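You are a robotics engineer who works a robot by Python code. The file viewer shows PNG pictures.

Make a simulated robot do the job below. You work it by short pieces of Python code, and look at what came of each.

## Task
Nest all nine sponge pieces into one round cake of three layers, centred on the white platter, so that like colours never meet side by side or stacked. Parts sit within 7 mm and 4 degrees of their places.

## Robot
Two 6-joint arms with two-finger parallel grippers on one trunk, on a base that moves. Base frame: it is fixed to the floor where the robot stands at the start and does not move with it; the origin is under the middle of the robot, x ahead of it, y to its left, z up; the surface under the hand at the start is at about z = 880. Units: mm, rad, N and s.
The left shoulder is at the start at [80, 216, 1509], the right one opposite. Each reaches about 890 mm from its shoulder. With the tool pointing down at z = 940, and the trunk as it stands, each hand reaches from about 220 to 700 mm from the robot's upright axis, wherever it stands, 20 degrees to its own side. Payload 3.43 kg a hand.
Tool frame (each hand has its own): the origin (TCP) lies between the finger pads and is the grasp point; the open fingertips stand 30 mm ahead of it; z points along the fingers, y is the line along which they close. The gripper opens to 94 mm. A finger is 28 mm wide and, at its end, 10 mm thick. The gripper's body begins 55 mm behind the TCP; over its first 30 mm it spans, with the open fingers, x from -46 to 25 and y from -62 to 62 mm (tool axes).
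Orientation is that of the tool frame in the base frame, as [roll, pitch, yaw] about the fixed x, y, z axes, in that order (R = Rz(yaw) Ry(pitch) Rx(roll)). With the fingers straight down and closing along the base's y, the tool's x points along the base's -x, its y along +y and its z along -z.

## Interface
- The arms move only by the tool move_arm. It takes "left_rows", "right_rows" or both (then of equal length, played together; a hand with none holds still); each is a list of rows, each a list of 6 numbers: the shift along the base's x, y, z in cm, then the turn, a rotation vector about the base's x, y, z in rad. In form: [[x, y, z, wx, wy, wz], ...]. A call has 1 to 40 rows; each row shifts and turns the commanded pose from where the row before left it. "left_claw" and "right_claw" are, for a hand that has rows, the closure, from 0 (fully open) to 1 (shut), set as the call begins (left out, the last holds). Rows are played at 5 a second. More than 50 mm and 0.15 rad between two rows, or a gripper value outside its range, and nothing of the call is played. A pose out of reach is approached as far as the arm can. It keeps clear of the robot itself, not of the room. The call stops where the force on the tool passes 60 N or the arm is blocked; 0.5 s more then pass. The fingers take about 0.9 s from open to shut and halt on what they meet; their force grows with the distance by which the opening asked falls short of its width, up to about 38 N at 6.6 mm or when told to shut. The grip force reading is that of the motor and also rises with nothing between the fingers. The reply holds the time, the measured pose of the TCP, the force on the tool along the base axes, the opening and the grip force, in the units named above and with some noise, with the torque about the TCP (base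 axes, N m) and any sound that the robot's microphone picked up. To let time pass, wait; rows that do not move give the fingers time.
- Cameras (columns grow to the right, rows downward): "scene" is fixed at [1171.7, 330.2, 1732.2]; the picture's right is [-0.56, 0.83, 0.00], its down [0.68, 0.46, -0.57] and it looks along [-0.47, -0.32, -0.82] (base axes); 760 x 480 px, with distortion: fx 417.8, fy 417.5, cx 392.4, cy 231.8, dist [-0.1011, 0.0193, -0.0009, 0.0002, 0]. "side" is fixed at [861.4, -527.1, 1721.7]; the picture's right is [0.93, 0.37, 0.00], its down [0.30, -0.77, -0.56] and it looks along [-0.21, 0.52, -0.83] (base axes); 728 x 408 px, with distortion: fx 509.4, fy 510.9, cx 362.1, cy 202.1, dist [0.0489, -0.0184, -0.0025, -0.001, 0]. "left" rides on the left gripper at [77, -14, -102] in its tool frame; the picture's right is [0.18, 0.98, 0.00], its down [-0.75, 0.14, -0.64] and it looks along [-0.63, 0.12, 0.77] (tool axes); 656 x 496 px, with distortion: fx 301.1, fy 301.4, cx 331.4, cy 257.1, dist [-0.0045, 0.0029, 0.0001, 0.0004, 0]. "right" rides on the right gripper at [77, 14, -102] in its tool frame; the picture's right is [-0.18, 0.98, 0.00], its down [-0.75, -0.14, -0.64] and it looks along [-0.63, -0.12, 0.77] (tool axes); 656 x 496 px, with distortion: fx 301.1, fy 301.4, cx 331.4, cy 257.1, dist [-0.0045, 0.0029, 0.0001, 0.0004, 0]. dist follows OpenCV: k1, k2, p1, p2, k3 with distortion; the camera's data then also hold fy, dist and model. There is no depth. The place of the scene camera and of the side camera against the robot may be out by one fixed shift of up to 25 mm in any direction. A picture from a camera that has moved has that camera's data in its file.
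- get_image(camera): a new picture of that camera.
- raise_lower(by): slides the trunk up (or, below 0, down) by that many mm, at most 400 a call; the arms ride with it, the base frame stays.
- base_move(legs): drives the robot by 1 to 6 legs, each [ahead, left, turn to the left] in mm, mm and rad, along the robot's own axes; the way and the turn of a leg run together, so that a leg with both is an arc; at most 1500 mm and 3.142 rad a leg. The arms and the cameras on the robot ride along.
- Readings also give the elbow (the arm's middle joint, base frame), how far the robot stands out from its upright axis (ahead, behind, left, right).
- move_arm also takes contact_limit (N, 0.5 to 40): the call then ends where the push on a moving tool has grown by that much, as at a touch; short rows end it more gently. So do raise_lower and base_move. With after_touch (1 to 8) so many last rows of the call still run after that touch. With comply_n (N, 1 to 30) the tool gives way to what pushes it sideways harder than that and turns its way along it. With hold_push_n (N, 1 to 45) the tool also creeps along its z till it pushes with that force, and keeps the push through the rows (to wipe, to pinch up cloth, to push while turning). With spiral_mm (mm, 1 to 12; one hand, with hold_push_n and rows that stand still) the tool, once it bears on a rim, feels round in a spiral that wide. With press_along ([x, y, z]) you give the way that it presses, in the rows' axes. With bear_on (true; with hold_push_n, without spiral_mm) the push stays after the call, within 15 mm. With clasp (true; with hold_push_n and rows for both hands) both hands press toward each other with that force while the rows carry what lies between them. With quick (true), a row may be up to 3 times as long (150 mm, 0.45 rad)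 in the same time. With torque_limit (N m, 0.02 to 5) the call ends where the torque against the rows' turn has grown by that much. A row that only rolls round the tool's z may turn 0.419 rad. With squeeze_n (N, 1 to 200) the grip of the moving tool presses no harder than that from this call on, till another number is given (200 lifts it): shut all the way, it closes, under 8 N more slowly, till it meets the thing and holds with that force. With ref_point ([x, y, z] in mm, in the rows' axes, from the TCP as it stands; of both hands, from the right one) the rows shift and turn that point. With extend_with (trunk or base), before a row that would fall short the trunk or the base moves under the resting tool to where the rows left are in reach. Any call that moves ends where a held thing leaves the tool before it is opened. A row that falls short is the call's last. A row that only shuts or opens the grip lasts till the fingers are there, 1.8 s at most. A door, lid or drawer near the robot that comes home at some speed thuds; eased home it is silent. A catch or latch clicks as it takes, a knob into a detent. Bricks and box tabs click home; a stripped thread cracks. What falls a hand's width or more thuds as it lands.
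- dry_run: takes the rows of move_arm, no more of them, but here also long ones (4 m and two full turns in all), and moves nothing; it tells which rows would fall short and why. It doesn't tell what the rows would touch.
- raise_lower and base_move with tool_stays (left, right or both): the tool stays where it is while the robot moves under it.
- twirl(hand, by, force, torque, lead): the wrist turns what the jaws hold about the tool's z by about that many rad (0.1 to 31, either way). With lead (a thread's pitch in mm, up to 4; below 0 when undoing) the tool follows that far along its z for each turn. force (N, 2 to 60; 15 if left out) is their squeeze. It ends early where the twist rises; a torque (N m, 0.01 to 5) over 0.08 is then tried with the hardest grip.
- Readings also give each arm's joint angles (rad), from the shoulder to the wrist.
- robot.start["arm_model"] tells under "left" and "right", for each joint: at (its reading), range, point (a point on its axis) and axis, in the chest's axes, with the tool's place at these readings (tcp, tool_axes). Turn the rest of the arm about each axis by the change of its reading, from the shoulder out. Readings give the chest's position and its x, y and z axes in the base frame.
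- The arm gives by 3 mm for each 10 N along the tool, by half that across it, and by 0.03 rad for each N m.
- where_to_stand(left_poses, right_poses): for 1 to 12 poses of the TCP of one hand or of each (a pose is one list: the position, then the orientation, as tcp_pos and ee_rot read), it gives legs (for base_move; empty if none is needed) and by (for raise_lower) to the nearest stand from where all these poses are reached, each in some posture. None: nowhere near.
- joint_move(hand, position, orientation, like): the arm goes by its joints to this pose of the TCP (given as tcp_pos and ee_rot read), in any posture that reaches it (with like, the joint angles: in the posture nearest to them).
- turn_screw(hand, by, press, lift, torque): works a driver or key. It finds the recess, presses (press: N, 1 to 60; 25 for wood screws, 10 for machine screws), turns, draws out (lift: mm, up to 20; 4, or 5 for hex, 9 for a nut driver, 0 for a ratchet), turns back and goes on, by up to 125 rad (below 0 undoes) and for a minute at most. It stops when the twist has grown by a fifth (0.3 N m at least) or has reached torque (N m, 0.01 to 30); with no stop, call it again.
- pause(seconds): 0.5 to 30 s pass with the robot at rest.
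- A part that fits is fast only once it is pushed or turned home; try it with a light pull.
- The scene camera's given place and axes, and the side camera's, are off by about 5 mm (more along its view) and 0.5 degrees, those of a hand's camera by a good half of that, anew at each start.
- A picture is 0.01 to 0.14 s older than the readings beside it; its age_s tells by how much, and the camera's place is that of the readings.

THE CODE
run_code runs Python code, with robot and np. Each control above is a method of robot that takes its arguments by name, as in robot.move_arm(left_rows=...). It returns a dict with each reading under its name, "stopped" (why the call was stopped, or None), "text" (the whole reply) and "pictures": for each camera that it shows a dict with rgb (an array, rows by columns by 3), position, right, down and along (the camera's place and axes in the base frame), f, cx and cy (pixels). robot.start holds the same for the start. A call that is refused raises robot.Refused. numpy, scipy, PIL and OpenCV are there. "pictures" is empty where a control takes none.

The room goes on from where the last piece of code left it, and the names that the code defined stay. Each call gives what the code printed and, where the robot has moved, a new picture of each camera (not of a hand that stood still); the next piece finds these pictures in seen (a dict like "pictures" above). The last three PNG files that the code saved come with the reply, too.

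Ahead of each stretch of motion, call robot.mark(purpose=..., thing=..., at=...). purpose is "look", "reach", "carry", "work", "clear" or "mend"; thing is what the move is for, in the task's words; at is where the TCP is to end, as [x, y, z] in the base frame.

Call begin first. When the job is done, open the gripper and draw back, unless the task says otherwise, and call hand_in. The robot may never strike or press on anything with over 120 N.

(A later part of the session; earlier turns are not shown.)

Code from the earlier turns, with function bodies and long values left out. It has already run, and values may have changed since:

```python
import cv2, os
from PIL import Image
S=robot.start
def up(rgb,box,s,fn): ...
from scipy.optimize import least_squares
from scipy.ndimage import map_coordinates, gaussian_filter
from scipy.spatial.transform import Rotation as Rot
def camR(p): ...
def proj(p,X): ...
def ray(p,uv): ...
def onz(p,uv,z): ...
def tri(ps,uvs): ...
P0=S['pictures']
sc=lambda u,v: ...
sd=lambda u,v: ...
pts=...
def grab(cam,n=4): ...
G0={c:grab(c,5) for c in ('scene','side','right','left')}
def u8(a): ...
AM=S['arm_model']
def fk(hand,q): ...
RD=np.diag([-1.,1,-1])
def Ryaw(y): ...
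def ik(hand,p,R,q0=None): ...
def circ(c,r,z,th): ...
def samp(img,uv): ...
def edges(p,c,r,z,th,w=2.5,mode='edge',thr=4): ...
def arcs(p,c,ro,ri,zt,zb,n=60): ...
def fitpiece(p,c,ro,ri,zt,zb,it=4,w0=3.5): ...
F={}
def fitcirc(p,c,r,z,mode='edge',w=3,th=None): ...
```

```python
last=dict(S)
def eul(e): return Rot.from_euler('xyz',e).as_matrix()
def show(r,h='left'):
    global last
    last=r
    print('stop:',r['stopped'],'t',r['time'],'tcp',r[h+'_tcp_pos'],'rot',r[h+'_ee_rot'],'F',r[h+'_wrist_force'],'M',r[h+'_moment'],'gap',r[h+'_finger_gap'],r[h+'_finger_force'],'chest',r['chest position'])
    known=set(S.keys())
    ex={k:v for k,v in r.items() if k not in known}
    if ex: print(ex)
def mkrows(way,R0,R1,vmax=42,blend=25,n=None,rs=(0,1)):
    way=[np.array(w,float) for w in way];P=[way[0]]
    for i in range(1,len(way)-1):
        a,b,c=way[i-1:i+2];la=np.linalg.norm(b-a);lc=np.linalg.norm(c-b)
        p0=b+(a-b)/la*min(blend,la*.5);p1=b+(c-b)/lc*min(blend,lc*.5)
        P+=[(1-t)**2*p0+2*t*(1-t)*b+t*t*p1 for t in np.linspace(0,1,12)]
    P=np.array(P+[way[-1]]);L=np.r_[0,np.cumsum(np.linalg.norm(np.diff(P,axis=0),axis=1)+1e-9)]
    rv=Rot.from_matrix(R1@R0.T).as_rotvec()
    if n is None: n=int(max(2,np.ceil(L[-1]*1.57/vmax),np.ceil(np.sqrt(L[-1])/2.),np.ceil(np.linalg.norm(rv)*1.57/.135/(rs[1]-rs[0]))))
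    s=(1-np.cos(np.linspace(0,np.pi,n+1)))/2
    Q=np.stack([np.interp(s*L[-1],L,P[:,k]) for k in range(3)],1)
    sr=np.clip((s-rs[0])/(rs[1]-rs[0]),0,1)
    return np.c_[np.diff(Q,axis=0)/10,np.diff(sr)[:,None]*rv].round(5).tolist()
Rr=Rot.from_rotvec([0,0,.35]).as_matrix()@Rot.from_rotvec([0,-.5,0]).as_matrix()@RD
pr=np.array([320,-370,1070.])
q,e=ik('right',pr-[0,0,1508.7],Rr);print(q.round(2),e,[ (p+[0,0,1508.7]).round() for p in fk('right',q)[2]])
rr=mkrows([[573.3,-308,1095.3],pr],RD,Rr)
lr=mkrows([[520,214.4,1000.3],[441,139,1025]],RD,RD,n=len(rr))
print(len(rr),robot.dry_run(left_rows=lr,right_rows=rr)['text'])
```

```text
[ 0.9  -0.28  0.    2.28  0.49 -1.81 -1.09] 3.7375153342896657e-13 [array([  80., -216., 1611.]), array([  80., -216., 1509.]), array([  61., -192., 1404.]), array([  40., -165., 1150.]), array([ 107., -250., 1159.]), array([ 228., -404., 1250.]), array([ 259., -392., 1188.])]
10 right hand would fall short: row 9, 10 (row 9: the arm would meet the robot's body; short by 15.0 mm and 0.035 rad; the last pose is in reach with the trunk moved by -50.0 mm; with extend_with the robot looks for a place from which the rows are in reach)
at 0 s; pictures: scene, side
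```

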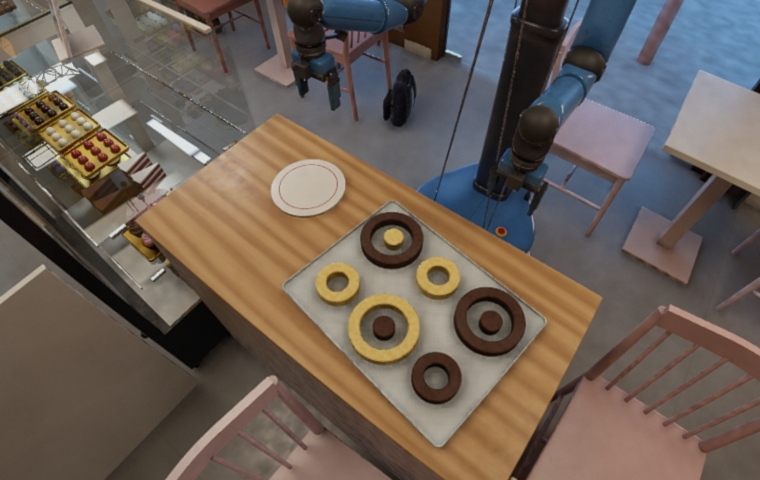

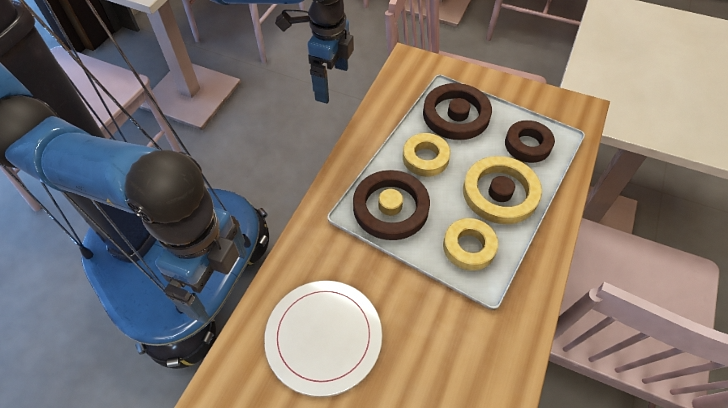

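```python
for pr,yaw,pit in (([290,-400,1030.],.3,.4),([290,-400,1020.],.2,.35),([300,-400,1020.],.2,.3),([300,-400,1005.],.2,.3)):
    Rr=Rot.from_rotvec([0,0,yaw]).as_matrix()@Rot.from_rotvec([0,-pit,0]).as_matrix()@RD
    q,e=ik('right',np.array(pr)-[0,0,1508.7],Rr);print(q.round(2),round(e,2),(fk('right',q)[2][3]+[0,0,1508.7]).round())
    rr=mkrows([[573.3,-308,1095.3],pr],RD,Rr)
    print(len(rr),robot.dry_run(right_rows=rr)['text'])
    g=dict(G0['right']);D=Rr@RD.T
    g['position']=np.array(pr)+[285,-60,-35]+Rr@[77,14,-100]
    for k in('right','down','along'):g[k]=D@G0['right'][k]
    print(proj(g,[[706,-268,885],[706,-268,960]]).round())
```

```text
[ 1.   -0.28  0.    2.18  0.39 -1.77 -1.19] 0.0 [  45. -161. 1150.]
12 right hand would fall short: row 10, 11, 12 (row 10: the arm would meet the robot's body; short by 16.0 mm and 0.017 rad; no clear posture reaches the last pose from here; it does with the base 71.0 mm ahead and 71.0 to the left; it does with the tool turned by [-0.07, 0.244, 0.0] rad about the base axes; with extend_with the robot looks for a place from which the rows are in reach)
[[487. 219.]
 [512. 284.]]
[ 0.95 -0.3   0.    2.18  0.32 -1.72 -1.08] 0.0 [  39. -158. 1151.]
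12 right hand would fall short: row 10, 11, 12 (row 10: the arm would meet the robot's body; short by 16.0 mm and 0.017 rad; no clear posture reaches the last pose from here; it does with the base 71.0 mm ahead and 71.0 to the left; it does with the tool turned by [-0.052, 0.262, 0.0] rad about the base axes; with extend_with the robot looks for a place from which the rows are in reach)
[[514. 226.]
 [546. 295.]]
[ 0.88 -0.26  0.    2.16  0.27 -1.75 -1.02] 0.0 [  42. -170. 1149.]
12 right hand would fall short: row 11, 12 (row 11: the arm would meet the robot's body; short by 13.0 mm and 0.017 rad; the last pose is in reach with the trunk moved by -50.0 mm; with extend_with the robot looks for a place from which the rows are in reach)
[[521. 229.]
 [557. 300.]]
[ 0.88 -0.27  0.    2.12  0.27 -1.7  -1.03] 0.0 [  41. -168. 1150.]
12 right hand would fall short: row 11, 12 (row 11: the arm would meet the robot's body; short by 16.0 mm and 0.017 rad; no clear posture reaches the last pose from here; it does with the base 71.0 mm ahead and 71.0 to the left; it does with the tool turned by [-0.052, 0.262, 0.0] rad about the base axes; with extend_with the robot looks for a place from which the rows are in reach)
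[[528. 242.]
 [566. 317.]]
at 0 s; pictures: scene, side
```

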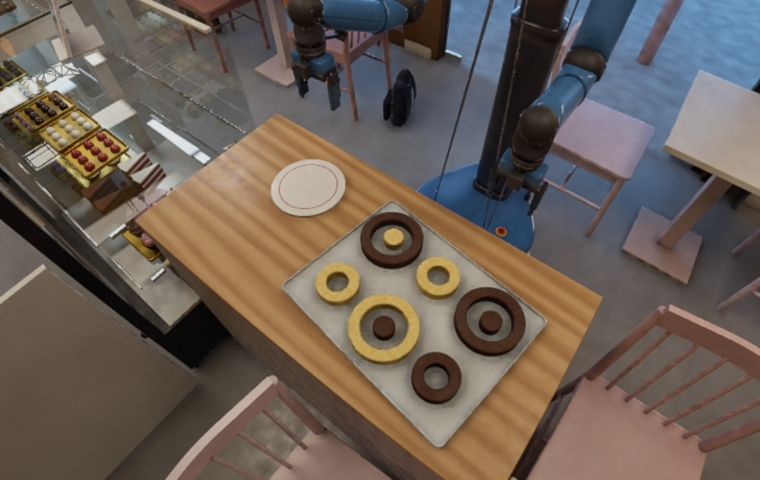

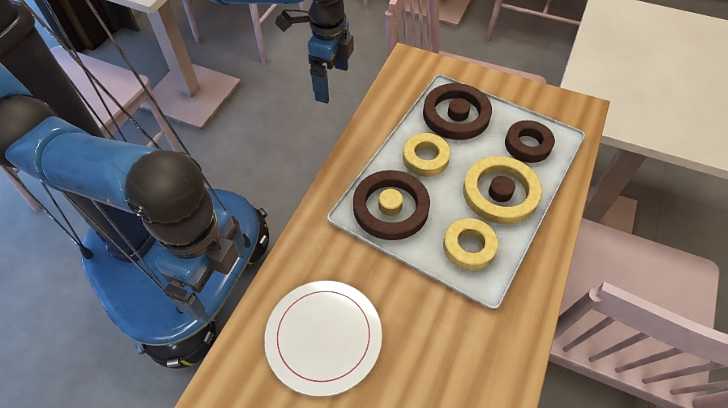

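```python
for pr,yaw,pit in (([285,-405,1010.],.0,.12),([280,-405,1010.],.0,.0),([290,-405,1015.],.1,.15),([260,-400,1005.],.0,.0)):
    Rr=Rot.from_rotvec([0,0,yaw]).as_matrix()@Rot.from_rotvec([0,-pit,0]).as_matrix()@RD
    q,e=ik('right',np.array(pr)-[0,0,1508.7],Rr);print(q.round(2),round(e,2),(fk('right',q)[2][3]+[0,0,1508.7]).round())
    rr=mkrows([[573.3,-308,1095.3],pr],RD,Rr)
    print(len(rr),robot.dry_run(right_rows=rr)['text'])
    g=dict(G0['right']);D=Rr@RD.T
    g['position']=np.array(pr)+[285,-60,-35]+Rr@[77,14,-100]
    for k in('right','down','along'):g[k]=D@G0['right'][k]
    print(proj(g,[[706,-268,885],[706,-268,960]]).round())
```

```text
[ 0.81 -0.24  0.    2.14  0.09 -1.81 -0.78] 0.0 [  44. -179. 1148.]
12 every row is in reach
[[580. 251.]
 [643. 327.]]
[ 0.76 -0.2   0.    2.11 -0.   -1.9  -0.76] 0.0 [  53. -190. 1146.]
12 right hand would fall short: row 4 (row 4: joint 5 at its end (1 is at the shoulder); short by 35.0 mm and 0.0 rad; another posture of the arm reaches the last pose; with extend_with the robot looks for a place from which the rows are in reach)
[[585. 277.]
 [657. 354.]]
[ 0.82 -0.24  0.    2.14  0.12 -1.81 -0.88] 0.0 [  47. -180. 1148.]
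12 every row is in reach
[[553. 254.]
 [604. 327.]]
[ 0.8  -0.26  0.    2.13 -0.   -1.88 -0.8 ] 0.0 [  41. -176. 1149.]
13 right hand would fall short: row 4 (row 4: joint 5 at its end (1 is at the shoulder); short by 33.0 mm and 0.0 rad; no clear posture reaches the last pose from here; it does with the base 71.0 mm ahead and 71.0 to the left; it does with the tool turned by [-0.192, 0.192, 0.0] rad about the base axes; with extend_with the robot looks for a place from which the rows are in reach)
[[575. 297.]
 [641. 376.]]
at 0 s; pictures: scene, side
```

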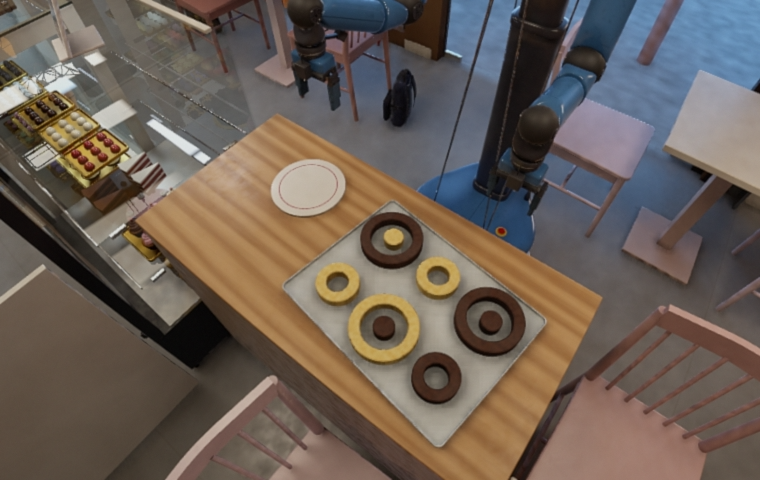

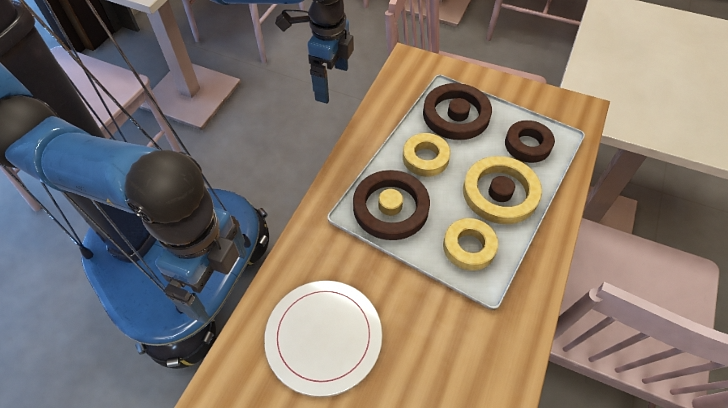

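```python
Rr=Rot.from_rotvec([0,0,.1]).as_matrix()@Rot.from_rotvec([0,-.15,0]).as_matrix()@RD
rr=mkrows([[573.3,-308,1095.3],[290,-405,1015.]],RD,Rr)
lr=mkrows([[520,214.4,1000.3],[441,139,1015]],RD,RD,n=len(rr))
t=robot.dry_run(left_rows=lr,right_rows=rr)['text'];print(t)
claw=lambda g: float(np.clip(1-g/94.,0,1))
if 'every row' in t:
    robot.mark(purpose='reach',thing='large brown sponge ring',at=[726,79,1015])
    show(robot.move_arm(left_rows=lr,right_rows=rr,left_claw=claw(40)))
    r=robot.base_move(legs=[[283,-60,0]]);print(r['text']);last=r
```

```text
every row is in reach
stop: None t 2.8 tcp [442.6, 140.3, 1014.2] rot [3.141, 0.0, 3.141] F [0.6, -0.1, -0.4] M [0.02, 0.01, 0.0] gap 39.8 0.0 chest [-0.2, -0.2, 1508.7]
{"left joints allow a turn about the tool's z of": [3.142, -2.793], "right joints allow a turn about the tool's z of": [3.84, -2.094]}
time: 9.5
left_tcp_pos: [723.9, 81.2, 1014.8]
left_ee_rot: [-3.141, 0.0, 3.141]
left_wrist_force: [-0.4, 0.4, 0.2]
left_moment: [0.0, 0.02, 0.01]
left_finger_gap: 39.8
left_finger_force: 0.1
left_joint angles: [-0.208, 0.059, 0.0, 1.852, 0.0, -1.911, 0.208]
left_elbow: [417.8, 146.5, 1151.9]
right_tcp_pos: [571.6, -461.1, 1016.4]
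right_ee_rot: [-3.138, 0.151, -3.043]
right_wrist_force: [0.2, -0.6, -0.5]
right_moment: [-0.01, 0.0, 0.02]
right_finger_gap: 93.8
right_finger_force: 0.1
right_joint angles: [0.81, -0.239, 0.0, 2.15, 0.119, -1.813, -0.874]
right_elbow: [329.3, -236.8, 1148.2]
trunk travel left (down, up): [-840.0, 0.0]
robot x, y, heading: [281.3, -58.4, 0.0]
stands out: [488.0, 404.0, 345.0, 467.0]
chest position: [281.3, -57.7, 1507.9]
chest axes: [[1.0, -0.0009, 0.0003], [0.0009, 1.0, 0.0], [-0.0003, 0.0, 1.0]]
at 10 s; pictures: scene, right, left, side
```

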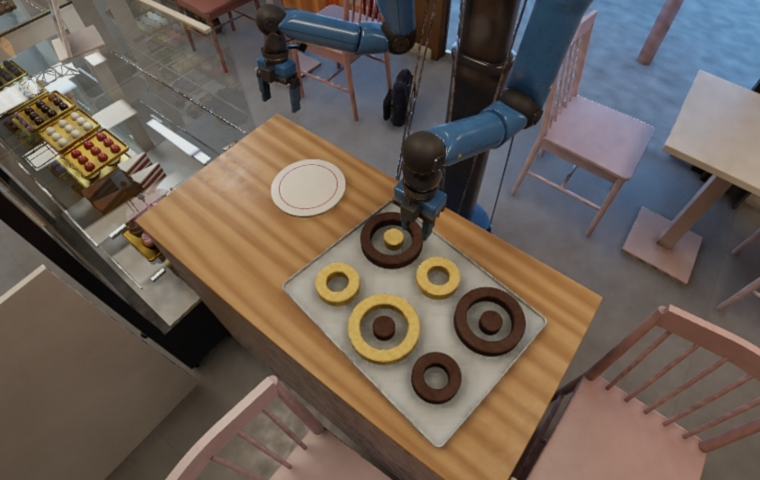

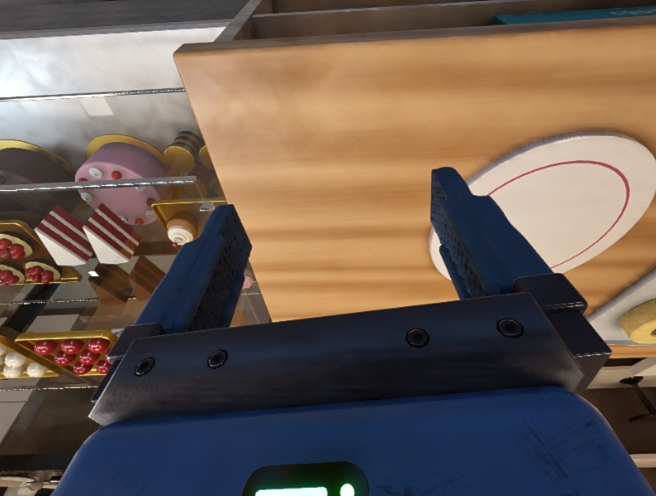

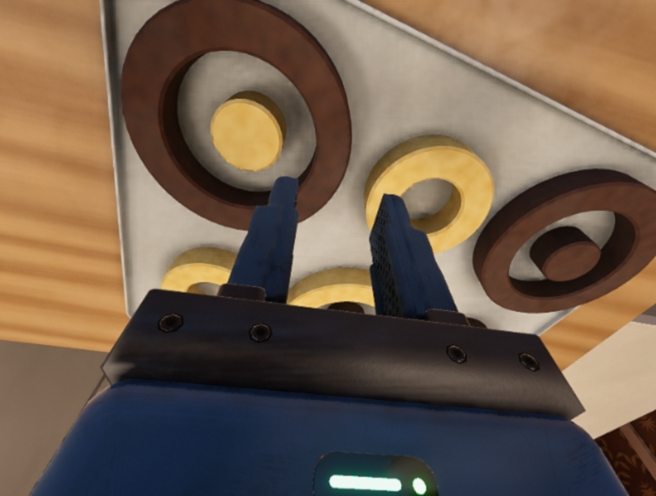

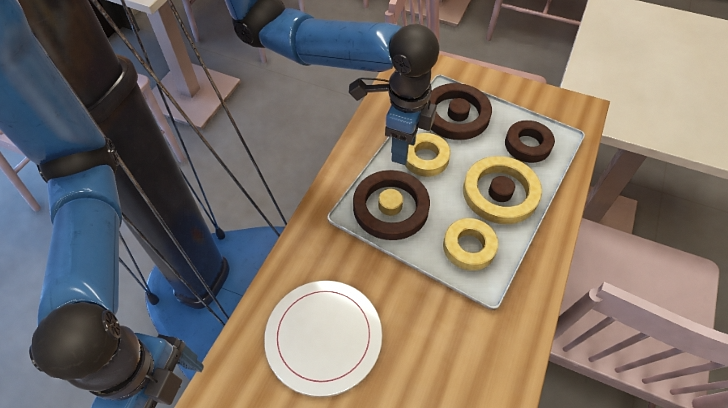

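```python
V=[]   # log of hand views
def snap(tag,cams=('left',),n=3):
    d={c:grab(c,n) for c in cams};d['tag']=tag;d['rd']={k:v for k,v in last.items() if k not in('pictures','text')};V.append(d);return d
v1=snap('above1',('left','right','side','scene'))
robot.mark(purpose='reach',thing='large brown sponge ring',at=[724,81,980])
show(robot.raise_lower(by=-35))
v2=snap('above2',('left','right','side','scene'))
for v in (v1,v2): print(v['left']['position'],v['left']['along'],v['left']['spread'],v['rd']['left_tcp_pos'],v['right']['position'],v['rd']['right_tcp_pos'])
up(u8(v2['left']['rgb']),(0,0,656,340),2.4,'a.png')
```

```text
stop: None t 10.6 tcp [724.1, 81.9, 980.6] rot [-3.141, 0.0, 3.141] F [0.5, 0.1, 0.8] M [0.03, 0.04, -0.04] gap 39.8 0.1 chest [283.1, -58.7, 1473.7]
[ 644.1   67.  1114.9] [ 0.6305  0.1164 -0.7674] [0. 0. 0.] [723.9, 81.2, 1014.8] [ 480.4 -455.1 1103.8] [571.6, -461.1, 1016.4]
[ 646.3   67.3 1080.6] [ 0.6306  0.1189 -0.7669] [0. 0. 0.] [724.1, 81.9, 980.6] [ 480.7 -453.8 1069.9] [572.7, -461.0, 981.8]
at 11 s; pictures: scene, right, left, side, a.png
```

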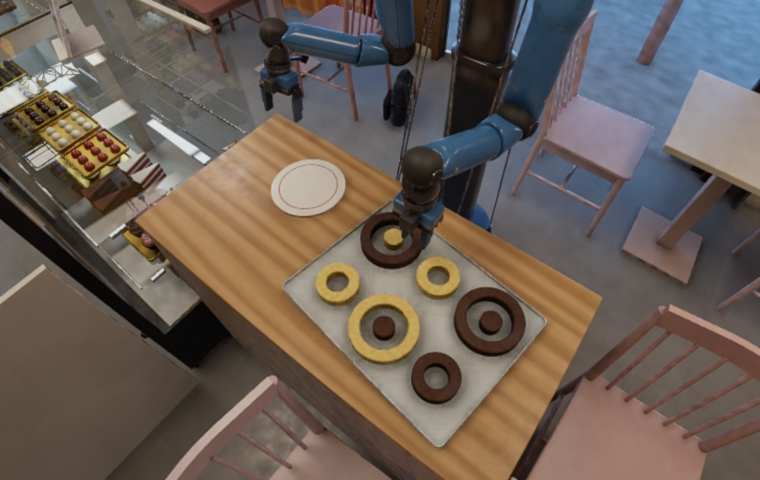

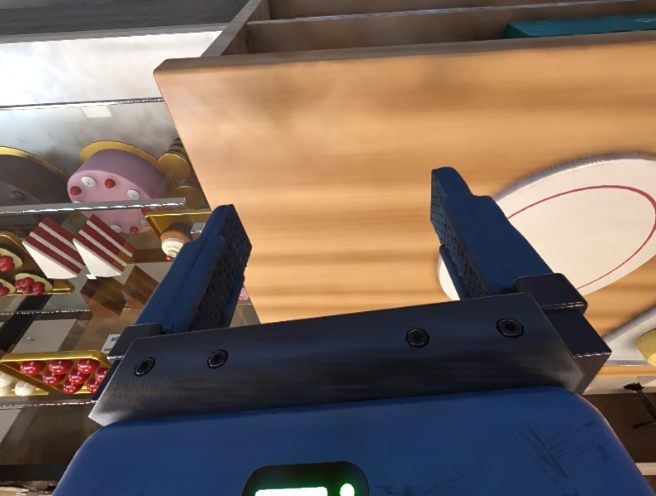

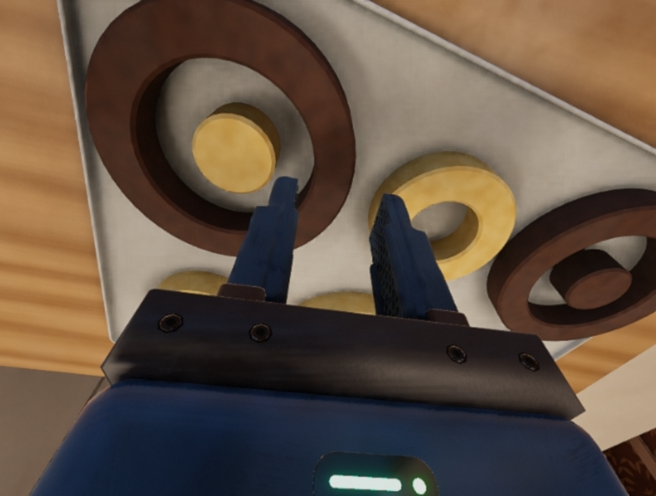

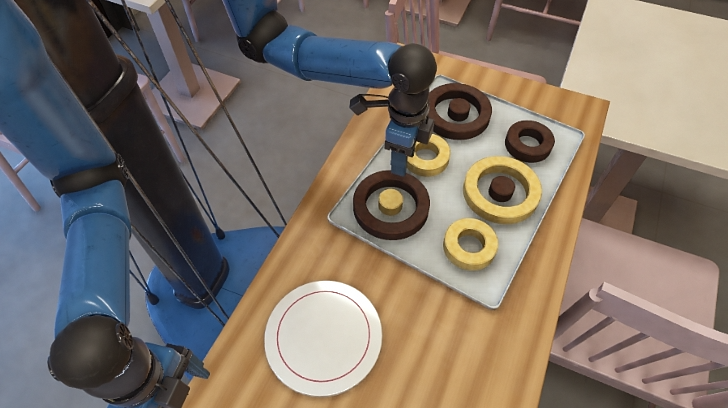

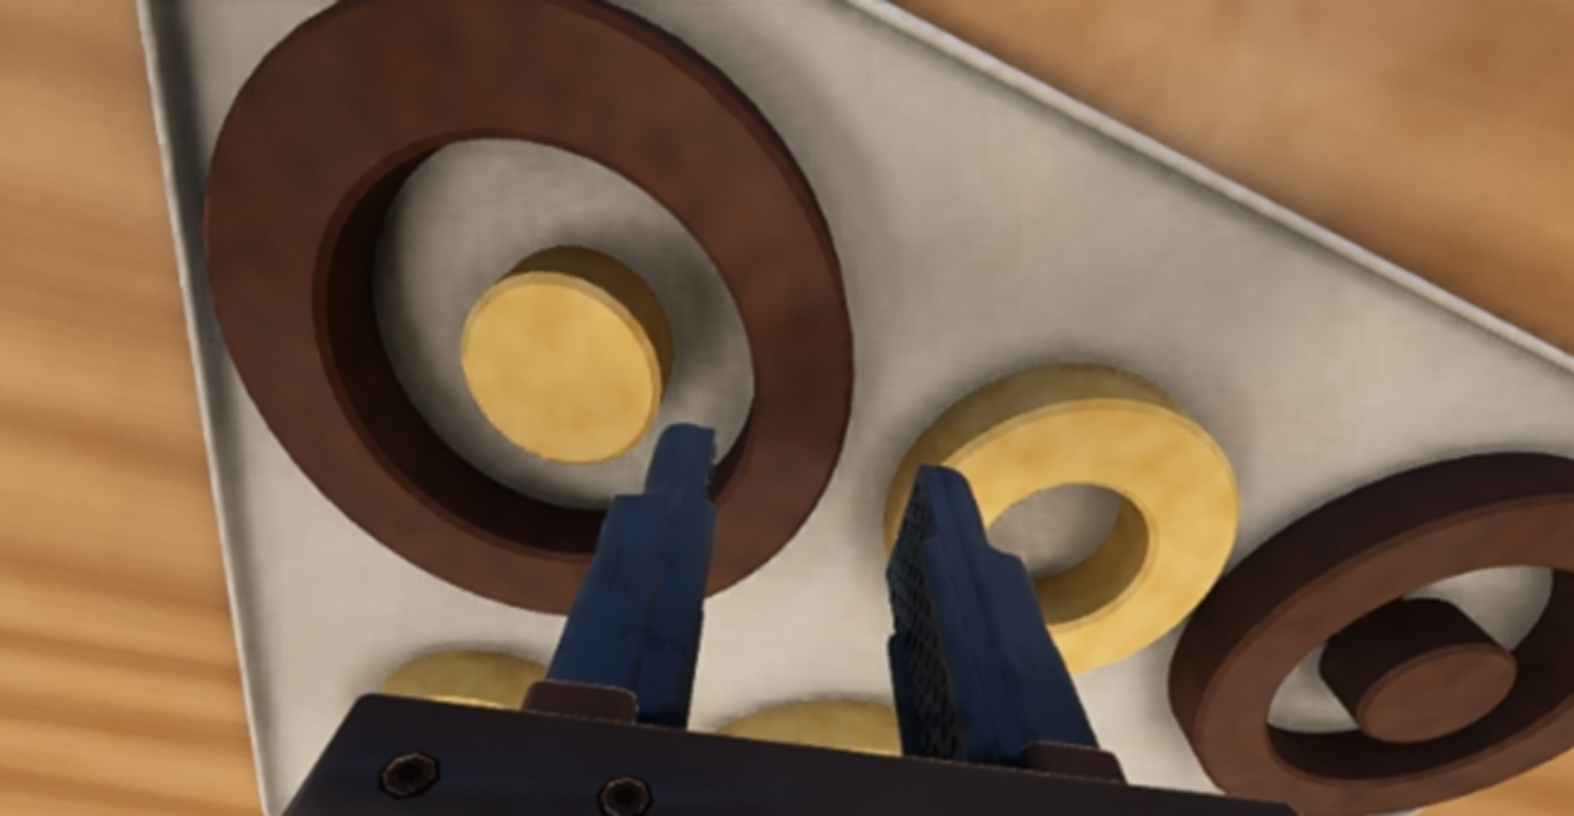

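```python
def gmask(p,hand='left'):
    im=np.asarray(p['rgb'],np.float32);m=((im[...,2]>im[...,0]+6)&(im[...,0]<90)).astype(np.uint8)
    poly={'left':[(0,496),(100,365),(149,287),(540,332),(590,412),(656,496)],'right':[(0,496),(88,415),(135,338),(530,290),(590,385),(656,496)]}[hand]
    cv2.fillPoly(m,[np.array(poly)],1)
    if hand=='left': cv2.fillPoly(m,[np.array([(140,270),(550,318),(550,340),(140,300)])],1)
    p['mask']=cv2.dilate(m,np.ones((11,11),np.uint8))>0
DIM={'big':[75.,51.],'mid':[49.,25.5],'cor':[23.5,0.]};H=25.;CH=1.0
def hidden(p,X,pcs,eps=.6):
    o=np.asarray(p['position']);hid=np.zeros(len(X),bool)
    for q in pcs:
        for z in np.linspace(q['zb']+1.5,q['zb']+q['h']-1,14):
            t=(z-X[:,2])/(o[2]-X[:,2]);Y=X+(o-X)*t[:,None];r=np.hypot(Y[:,0]-q['x'],Y[:,1]-q['y'])
            hid|=(z>X[:,2]+1)&(r<q['ro']-eps)&(r>(q['ri']+eps if q['ri'] else -1))
    return hid
def sil(p,q,others=(),w=3,n=120,which='otobitib',crease=False):
    th=np.linspace(0,2*np.pi,n,endpoint=False);o=np.asarray(p['position']);out=[]
    for rk,sg in (('ro',1),('ri',-1)):
        if not q[rk]: continue
        X=circ((q['x'],q['y']),q[rk],q['zb'],th);face=sg*((o[0]-X[:,0])*np.cos(th)+(o[1]-X[:,1])*np.sin(th))/np.linalg.norm(o-X,axis=1)
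        for top in (1,0):
            if (rk[1]+('t' if top else 'b')) not in which: continue
            z=q['zb']+(q['h']-CH if top else 0)
            sel=((face<-.02)|(crease&(face>.2))) if top else face>.02
            sel&=~hidden(p,circ((q['x'],q['y']),q[rk]+sg*2,z,th),[q]+list(others),eps=-.0)
            if sel.sum():
                uv=edges(p,(q['x'],q['y']),q[rk],z,th[sel],w=w)
                if len(uv): out.append((rk,top,uv))
    return out
def resid(p,q,E):
    return np.concatenate([np.linalg.norm(onz(p,uv,q['zb']+(q['h']-CH if top else 0))[:,:2]-[q['x'],q['y']],axis=1)-q[rk] for rk,top,uv in E]) if E else np.zeros(0)
def fit(ps,q,free=('x','y'),others=(),ws=(7,5,3,2,2),**kw):
    q=dict(q)
    for w in ws:
        Es=[sil(p,q,others,w=w,**kw) for p in ps]
        fr=free if w<6 else [k for k in free if k in('x','y','zb')]
        def f(x):
            u=dict(q);u.update(zip(fr,x));return np.concatenate([resid(p,u,E) for p,E in zip(ps,Es)])
        s=least_squares(f,[q[k] for k in fr],loss='cauchy',f_scale=.25*w);q.update(zip(fr,map(float,s.x)))
    q['med']=float(np.median(np.abs(s.fun)));q['n']=len(s.fun);return q
def mk(k,x,y,zb=882): return dict(x=x,y=y,zb=zb,h=H,ro=DIM[k[:3]][0],ri=DIM[k[:3]][1])
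fm=lambda q:{a:round(b,2) for a,b in q.items()}
PC={k:mk(k,F[k,'side']['x']+17,F[k,'side']['y']+5) for k in ['bigB1','bigY','bigB2','midY1','midY2','midB','coreY','coreB1','coreB2']}
for v in (v1,v2): gmask(v['left']);gmask(v['right'],'right')
def overlay(p,qs,fn,box=(0,0,656,340),s=2.4,extra=None):
    x0,y0,x1,y1=box;im=cv2.resize(u8(p['rgb'])[y0:y1,x0:x1],None,fx=s,fy=s,interpolation=cv2.INTER_CUBIC)
    th=np.linspace(0,2*np.pi,72)
    def dots(X,col,r=1):
        for u,v in (proj(p,X)-[x0,y0]+.5)*s-.5:
            if abs(u)<5e3 and abs(v)<5e3: cv2.circle(im,(int(round(u)),int(round(v))),r,col,-1)
    for q in qs:
        for rk in('ro','ri'):
            if q[rk]:
                dots(circ((q['x'],q['y']),q[rk],q['zb']+q['h']-CH,th),(0,255,0));dots(circ((q['x'],q['y']),q[rk],q['zb'],th),(0,160,255))
    if extra is not None: dots(extra,(255,0,0),3)
    Image.fromarray(im).save(fn)
res=[]
for k in ('bigB1','coreY','midY2','bigB2'):
    oth=[PC[j] for j in PC if j!=k]
    for ps in ([v1['left']],[v2['left']]):
        print(k,fm(fit(ps,PC[k],('x','y','zb'),oth)))
    q=fit([v1['left'],v2['left']],PC[k],('x','y','zb','h','ro')+(('ri',) if k[:3]!='cor' else ()),oth);print('  both',fm(q));res.append(q)
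def tcp_of(p):
    Rc=camR(p).T;R=Rc@RcM.T;return np.asarray(p['position'])-R@tM,R
R0=eul(S['left_ee_rot']);RcM=R0.T@camR(P0['left']).T;tM=R0.T@(P0['left']['position']-S['left_tcp_pos']);print(tM)
t,R=tcp_of(v2['left']);print(t)
tips=np.array([t+R@[x,y,30] for x in(-14,14) for y in(-30,-20,20,30)])
overlay(v2['left'],res,'a.png',extra=tips)
```

```text
bigB1 {'x': 724.44, 'y': 19.18, 'zb': 882.68, 'h': 25.0, 'ro': 75.0, 'ri': 51.0, 'med': 0.22, 'n': 192}
bigB1 {'x': 726.4, 'y': 20.33, 'zb': 883.21, 'h': 25.0, 'ro': 75.0, 'ri': 51.0, 'med': 0.24, 'n': 185}
  both {'x': 719.82, 'y': 22.04, 'zb': 896.29, 'h': 23.35, 'ro': 70.86, 'ri': 47.76, 'med': 0.13, 'n': 315}
coreY {'x': 734.64, 'y': 15.66, 'zb': 856.25, 'h': 25.0, 'ro': 23.5, 'ri': 0.0, 'med': 0.49, 'n': 97}
coreY {'x': 722.83, 'y': 24.03, 'zb': 884.63, 'h': 25.0, 'ro': 23.5, 'ri': 0.0, 'med': 0.17, 'n': 110}
  both {'x': 715.59, 'y': 27.48, 'zb': 899.37, 'h': 27.25, 'ro': 20.59, 'ri': 0.0, 'med': 0.19, 'n': 198}
midY2 {'x': 750.88, 'y': 164.05, 'zb': 883.27, 'h': 25.0, 'ro': 49.0, 'ri': 25.5, 'med': 0.16, 'n': 158}
midY2 {'x': 752.32, 'y': 164.98, 'zb': 884.47, 'h': 25.0, 'ro': 49.0, 'ri': 25.5, 'med': 0.19, 'n': 152}
  both {'x': 742.0, 'y': 155.84, 'zb': 902.65, 'h': 23.28, 'ro': 44.53, 'ri': 23.1, 'med': 0.29, 'n': 308}
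bigB2 {'x': 777.37, 'y': 308.83, 'zb': 883.92, 'h': 25.0, 'ro': 75.0, 'ri': 51.0, 'med': 0.24, 'n': 169}
bigB2 {'x': 778.2, 'y': 309.22, 'zb': 885.62, 'h': 25.0, 'ro': 75.0, 'ri': 51.0, 'med': 0.3, 'n': 140}
  both {'x': 769.66, 'y': 294.32, 'zb': 896.83, 'h': 24.72, 'ro': 70.07, 'ri': 47.86, 'med': 0.26, 'n': 307}
[ 79.59162961 -14.20625782 -99.69159812]
[725.82112403  81.57112303 980.86141228]
at 11 s; pictures: a.png
```

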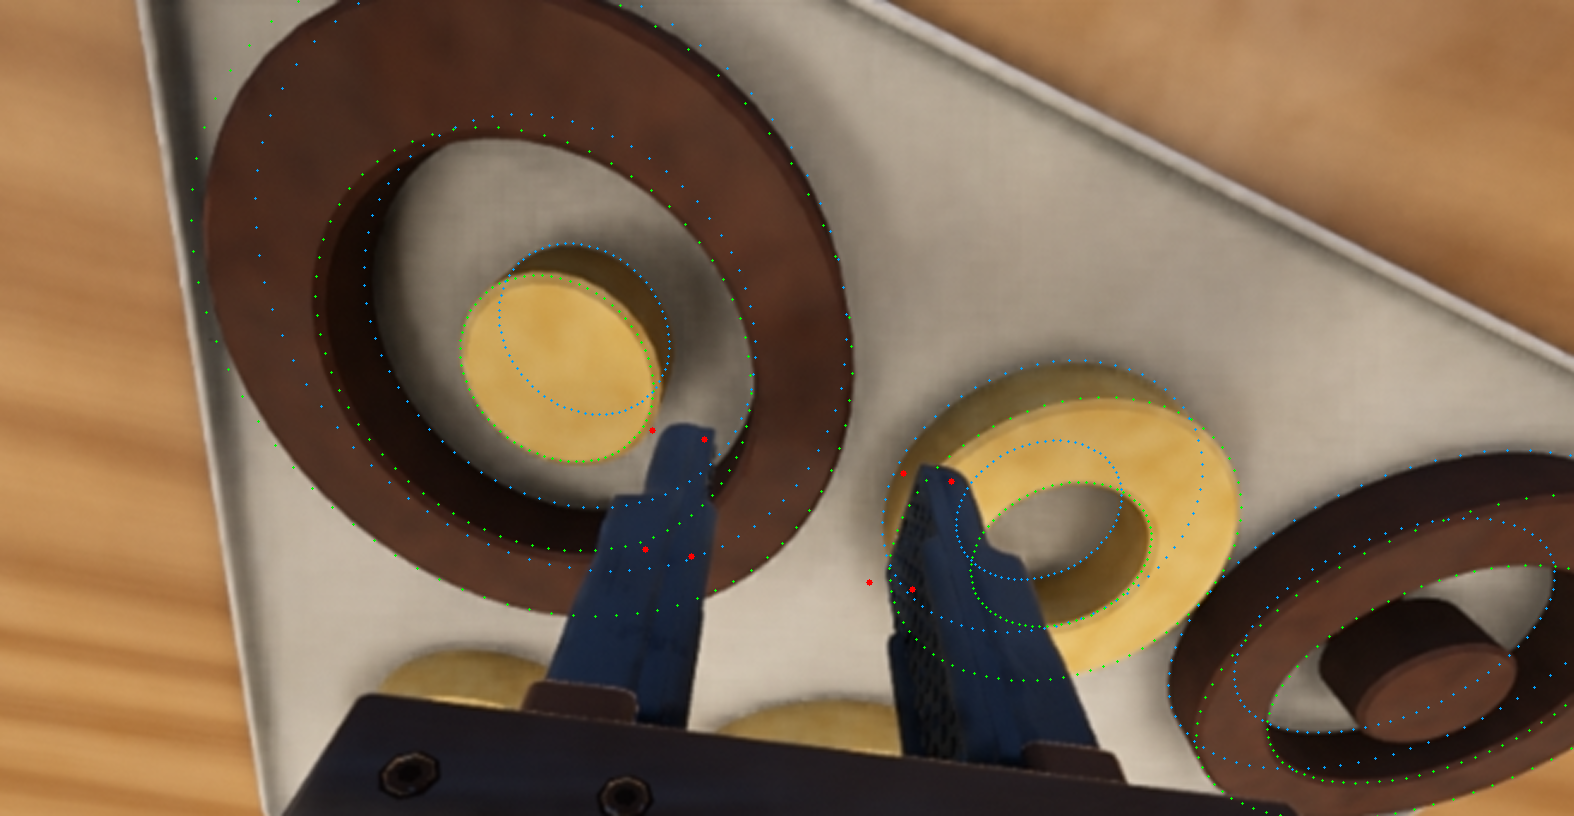

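```python
def crop(rgb,box,s,g=1.):
    x0,y0,x1,y1=box;im=cv2.resize(u8(255*(np.asarray(rgb,np.float32)/255)**g)[y0:y1,x0:x1],None,fx=s,fy=s,interpolation=cv2.INTER_CUBIC)
    for x in range((x0//10+1)*10,x1,10):
        X=int((x-x0+.5)*s);cv2.line(im,(X,0),(X,8),(255,0,0),1);cv2.putText(im,str(x),(X-14,22),0,.45,(255,0,0),1)
    for y in range((y0//10+1)*10,y1,10):
        Y=int((y-y0+.5)*s);cv2.line(im,(0,Y),(8,Y),(255,0,0),1);cv2.putText(im,str(y),(10,Y+4),0,.45,(255,0,0),1)
    return im
Image.fromarray(np.hstack([crop(G0['left']['rgb'],(180,155,260,255),9,.6),crop(G0['left']['rgb'],(405,190,485,290),9,.6)])).save('a.png')
Image.fromarray(np.hstack([crop(v1['left']['rgb'],(240,165,320,265),9,.6),crop(v1['left']['rgb'],(355,185,435,285),9,.6)])).save('b.png')
```

```text
at 11 s; pictures: a.png, b.png
```

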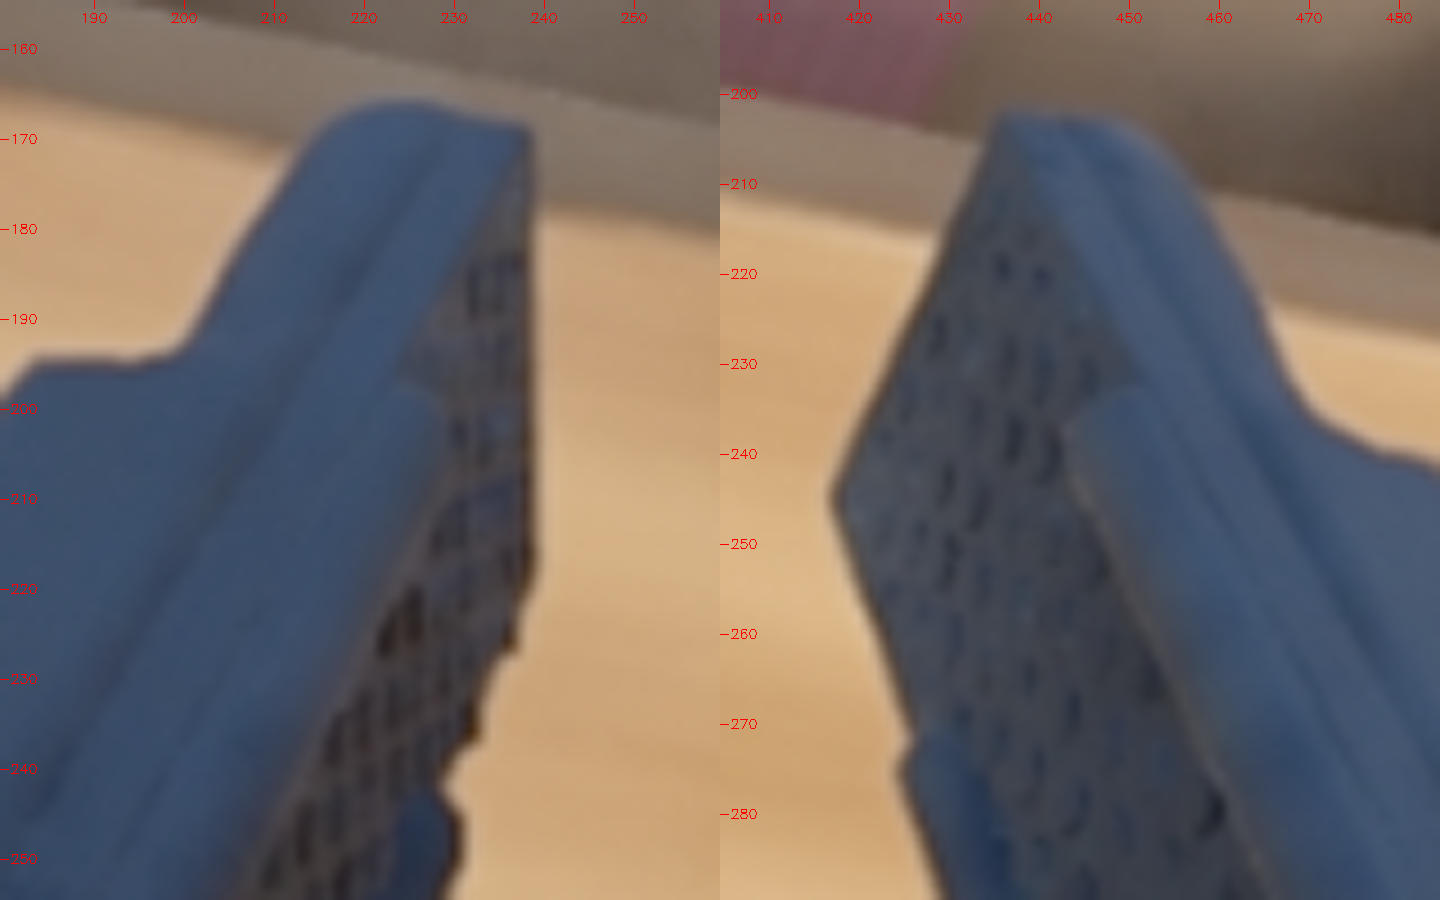

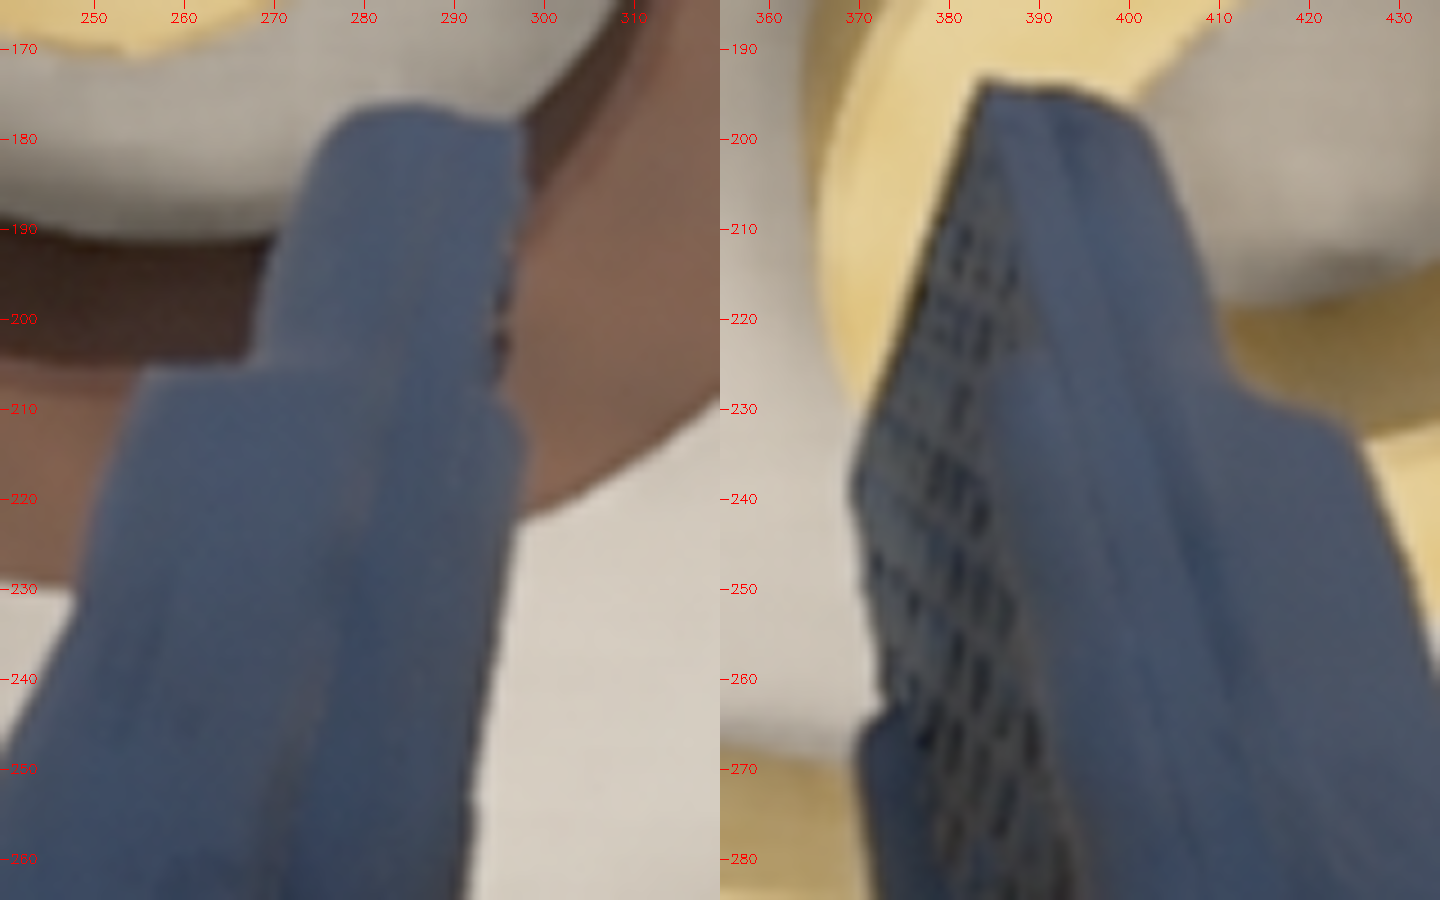

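```python
obs=[(94.,1,-1,238.7,168.6),(94.,-1,-1,239.2,218.),(94.,1,1,435.3,201.5),(94.,-1,1,416.5,245.),(39.8,1,-1,297.7,178.),(39.8,1,1,383.7,193.),(39.8,-1,1,368.9,238.)]
def toolcam(t,Rc):
    p={k:P0['left'][k] for k in('f','fy','cx','cy','dist')};p.update(position=t,right=Rc[:,0],down=Rc[:,1],along=Rc[:,2]);return p
def f(x):
    p=toolcam(tM+x[:3],Rot.from_rotvec(x[3:6]).as_matrix()@RcM)
    X=[[a*x[6],b*(g/2+x[7]),30] for g,a,b,_,_ in obs]
    return np.r_[(proj(p,X)-np.array(obs)[:,3:]).ravel()/.3,x[3:6]/.005,x[:3]/4]
s=least_squares(f,[0,0,0,0,0,0,14,0]);print(s.x.round(4),s.fun.round(1))
tT=tM+s.x[:3];RcT=Rot.from_rotvec(s.x[3:6]).as_matrix()@RcM;print(tT)
def camat(p,t,R):
    q=dict(p);Rc=R@RcT;q.update(position=np.asarray(t)+R@tT,right=Rc[:,0],down=Rc[:,1],along=Rc[:,2]);return q
for v,t in ((v1,[724.4,81.4,1015.3]),(v2,[724.4,81.4,980.3])):
    p=camat(v['left'],t,Ryaw(.001))
    for k in ('bigB1','coreY','midY2','bigB2'):
        oth=[PC[j] for j in PC if j!=k]
        q=fit([p],PC[k],('x','y'),oth);q=fit([p],q,('x','y','zb','h')+(('ri',) if k[:3]!='cor' else ()),oth,ws=(3,3,2,2));print(k,fm(q))
for k in PC:
    oth=[mk(j,F[j,'side']['x'],F[j,'side']['y']) for j in PC if j!=k]
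    for cam in('side','scene'):
        q=fit([G0[cam]],mk(k,F[k,'side']['x'],F[k,'side']['y']+(3 if cam=='scene' else 0)),('x','y'),oth,ws=(3,3))
        q=fit([G0[cam]],q,('x','y','ro','h')+(('ri',) if k[:3]!='cor' else ()),oth,ws=(2,2,2));print(cam,k,fm(q))
```

```text
[-1.82260e+00 -2.76570e+00 -2.95070e+00 -1.60000e-03  2.80000e-03
  1.90000e-03  1.37123e+01  1.15030e+00] [ 0.3 -0.9  0.6  0.7  2.   1.  -1.2 -0.5 -0.9  0.9 -0.6 -0.4 -0.1 -0.9
 -0.3  0.6  0.4 -0.5 -0.7 -0.7]
[  77.76906071  -16.97195602 -102.64226279]
bigB1 {'x': 726.43, 'y': 17.33, 'zb': 886.14, 'h': 24.67, 'ro': 75.0, 'ri': 50.53, 'med': 0.04, 'n': 193}
coreY {'x': 724.63, 'y': 19.89, 'zb': 880.32, 'h': 28.03, 'ro': 23.5, 'ri': 0.0, 'med': 0.24, 'n': 113}
midY2 {'x': 752.9, 'y': 162.19, 'zb': 886.22, 'h': 25.25, 'ro': 49.0, 'ri': 25.31, 'med': 0.1, 'n': 159}
bigB2 {'x': 779.73, 'y': 307.74, 'zb': 885.79, 'h': 26.17, 'ro': 75.0, 'ri': 51.15, 'med': 0.22, 'n': 169}
bigB1 {'x': 725.96, 'y': 17.55, 'zb': 885.92, 'h': 24.75, 'ro': 75.0, 'ri': 50.48, 'med': 0.05, 'n': 186}
coreY {'x': 725.47, 'y': 19.07, 'zb': 876.0, 'h': 30.55, 'ro': 23.5, 'ri': 0.0, 'med': 0.13, 'n': 111}
midY2 {'x': 752.49, 'y': 162.42, 'zb': 885.98, 'h': 25.51, 'ro': 49.0, 'ri': 25.37, 'med': 0.09, 'n': 151}
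bigB2 {'x': 779.75, 'y': 308.73, 'zb': 884.71, 'h': 26.91, 'ro': 75.0, 'ri': 51.53, 'med': 0.23, 'n': 138}
side bigB1 {'x': 708.58, 'y': 12.73, 'zb': 882, 'h': 24.27, 'ro': 74.66, 'ri': 50.06, 'med': 0.13, 'n': 226}
scene bigB1 {'x': 707.89, 'y': 15.93, 'zb': 882, 'h': 21.55, 'ro': 75.76, 'ri': 50.32, 'med': 0.22, 'n': 232}
side bigY {'x': 901.42, 'y': 125.95, 'zb': 882, 'h': 26.47, 'ro': 74.22, 'ri': 50.85, 'med': 0.32, 'n': 219}
scene bigY {'x': 906.33, 'y': 129.28, 'zb': 882, 'h': 28.71, 'ro': 74.22, 'ri': 51.52, 'med': 0.31, 'n': 198}
side bigB2 {'x': 760.54, 'y': 300.9, 'zb': 882, 'h': 25.15, 'ro': 74.41, 'ri': 50.28, 'med': 0.15, 'n': 199}
scene bigB2 {'x': 765.39, 'y': 307.26, 'zb': 882, 'h': 21.42, 'ro': 75.73, 'ri': 50.27, 'med': 0.13, 'n': 232}
side midY1 {'x': 875.32, 'y': -18.78, 'zb': 882, 'h': 27.77, 'ro': 47.77, 'ri': 25.89, 'med': 0.34, 'n': 217}
scene midY1 {'x': 876.96, 'y': -16.43, 'zb': 882, 'h': 25.68, 'ro': 48.69, 'ri': 25.51, 'med': 0.21, 'n': 206}
side midY2 {'x': 734.78, 'y': 155.63, 'zb': 882, 'h': 27.17, 'ro': 48.03, 'ri': 25.66, 'med': 0.26, 'n': 216}
scene midY2 {'x': 738.16, 'y': 162.4, 'zb': 882, 'h': 27.13, 'ro': 48.46, 'ri': 25.66, 'med': 0.27, 'n': 209}
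side midB {'x': 927.27, 'y': 270.96, 'zb': 882, 'h': 25.2, 'ro': 48.48, 'ri': 25.29, 'med': 0.21, 'n': 217}
scene midB {'x': 933.55, 'y': 274.13, 'zb': 882, 'h': 21.24, 'ro': 49.42, 'ri': 25.02, 'med': 0.08, 'n': 230}
side coreY {'x': 706.27, 'y': 15.17, 'zb': 882, 'h': 26.81, 'ro': 23.03, 'ri': 0.0, 'med': 0.25, 'n': 117}
scene coreY {'x': 707.06, 'y': 20.55, 'zb': 882, 'h': 27.59, 'ro': 22.83, 'ri': 0.0, 'med': 0.25, 'n': 113}
side coreB1 {'x': 901.27, 'y': 127.01, 'zb': 882, 'h': 24.99, 'ro': 23.49, 'ri': 0.0, 'med': 0.11, 'n': 117}
scene coreB1 {'x': 905.41, 'y': 128.87, 'zb': 882, 'h': 24.75, 'ro': 23.45, 'ri': 0.0, 'med': 0.1, 'n': 115}
side coreB2 {'x': 763.47, 'y': 305.2, 'zb': 882, 'h': 25.98, 'ro': 23.19, 'ri': 0.0, 'med': 0.13, 'n': 113}
scene coreB2 {'x': 769.23, 'y': 311.89, 'zb': 882, 'h': 24.65, 'ro': 23.45, 'ri': 0.0, 'med': 0.14, 'n': 117}
at 11 s; pictures: none, as the robot has not moved
```

```python
DIM={'big':[74.8,50.4],'mid':[48.7,25.2],'cor':[23.4,0.]}
cur=np.array([724.4,81.4,980.3]);yaw=0.;LOG=[]
def go(way,y1=None,gap=None,vmax=42,blend=25,n=None,rs=(0,1),check=True,**kw):
    global cur,yaw
    y1=yaw if y1 is None else y1
    rows=mkrows([cur]+list(way),Ryaw(yaw),Ryaw(y1),vmax,blend,n,rs)
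    if check:
        t=robot.dry_run(left_rows=rows)['text']
        if 'every row' not in t: raise RuntimeError(t)
    if gap is not None: kw['left_claw']=claw(gap)
    r=robot.move_arm(left_rows=rows,**kw);sh(r)
    if r['stopped']: cur=np.array(r['left_tcp_pos']);print(r['text'])
    else: cur=np.array(way[-1],float);LOG.append((cur.copy(),np.array(r['left_tcp_pos'])-cur))
    yaw=y1;return r
def sh(r):
    global last
    last=r;print('stop:',r['stopped'],'t',r['time'],'tcp',r['left_tcp_pos'],'rot',r['left_ee_rot'],'F',r['left_wrist_force'],'M',r['left_moment'],'gap',r['left_finger_gap'],r['left_finger_force'],'chest z',r['chest position'][2],{k:v for k,v in r.items() if k not in S and 'allow' not in k})
def grip(n=8):
    r=robot.move_arm(left_rows=[[0]*6],left_claw=1,squeeze_n=n);sh(r);return r
def view(tag,cams=('left',)):
    v=snap(tag,cams);v['cur']=cur.copy();v['yaw']=yaw;gmask(v['left']);v['p']=camat(v['left'],cur,Ryaw(yaw+.001));return v
robot.mark(purpose='reach',thing='large brown sponge ring',at=[726,79,926])
go([[726,79,950],[726,79,926]],vmax=18)
v=view('at grasp 1');PC['bigB1']=fit([v['p']],mk('big',726,17.5,886),('x','y','zb'),[mk('cor',723,21,886)]);print(fm(PC['bigB1']))
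grip(8)
v=view('gripped 1');print(fm(fit([v['p']],PC['bigB1'],('x','y','zb'),[mk('cor',723,21,886)])))
overlay(v['p'],[PC['bigB1']],'a.png')
```

```text
stop: None t 12.1 tcp [725.5, 78.4, 927.0] rot [-3.141, 0.0, 3.141] F [0.2, -0.8, 0.1] M [0.01, 0.0, -0.04] gap 39.8 0.1 chest z 1473.7 {}
{'x': 726.76, 'y': 17.3, 'zb': 885.49, 'h': 25.0, 'ro': 74.8, 'ri': 50.4, 'med': 0.07, 'n': 145}
stop: None t 13.6 tcp [726.0, 78.5, 926.8] rot [3.141, -0.002, 3.141] F [0.7, 0.4, -1.0] M [0.04, 0.02, -0.01] gap 24.5 10.8 chest z 1473.6 {'left_mean force': [-0.1, 0.06, -0.02], 'right_mean force': [0.15, -0.26, 0.06]}
{'x': 725.82, 'y': 17.68, 'zb': 885.95, 'h': 25.0, 'ro': 74.8, 'ri': 50.4, 'med': 0.06, 'n': 124}
at 14 s; pictures: scene, left, side, a.png
```

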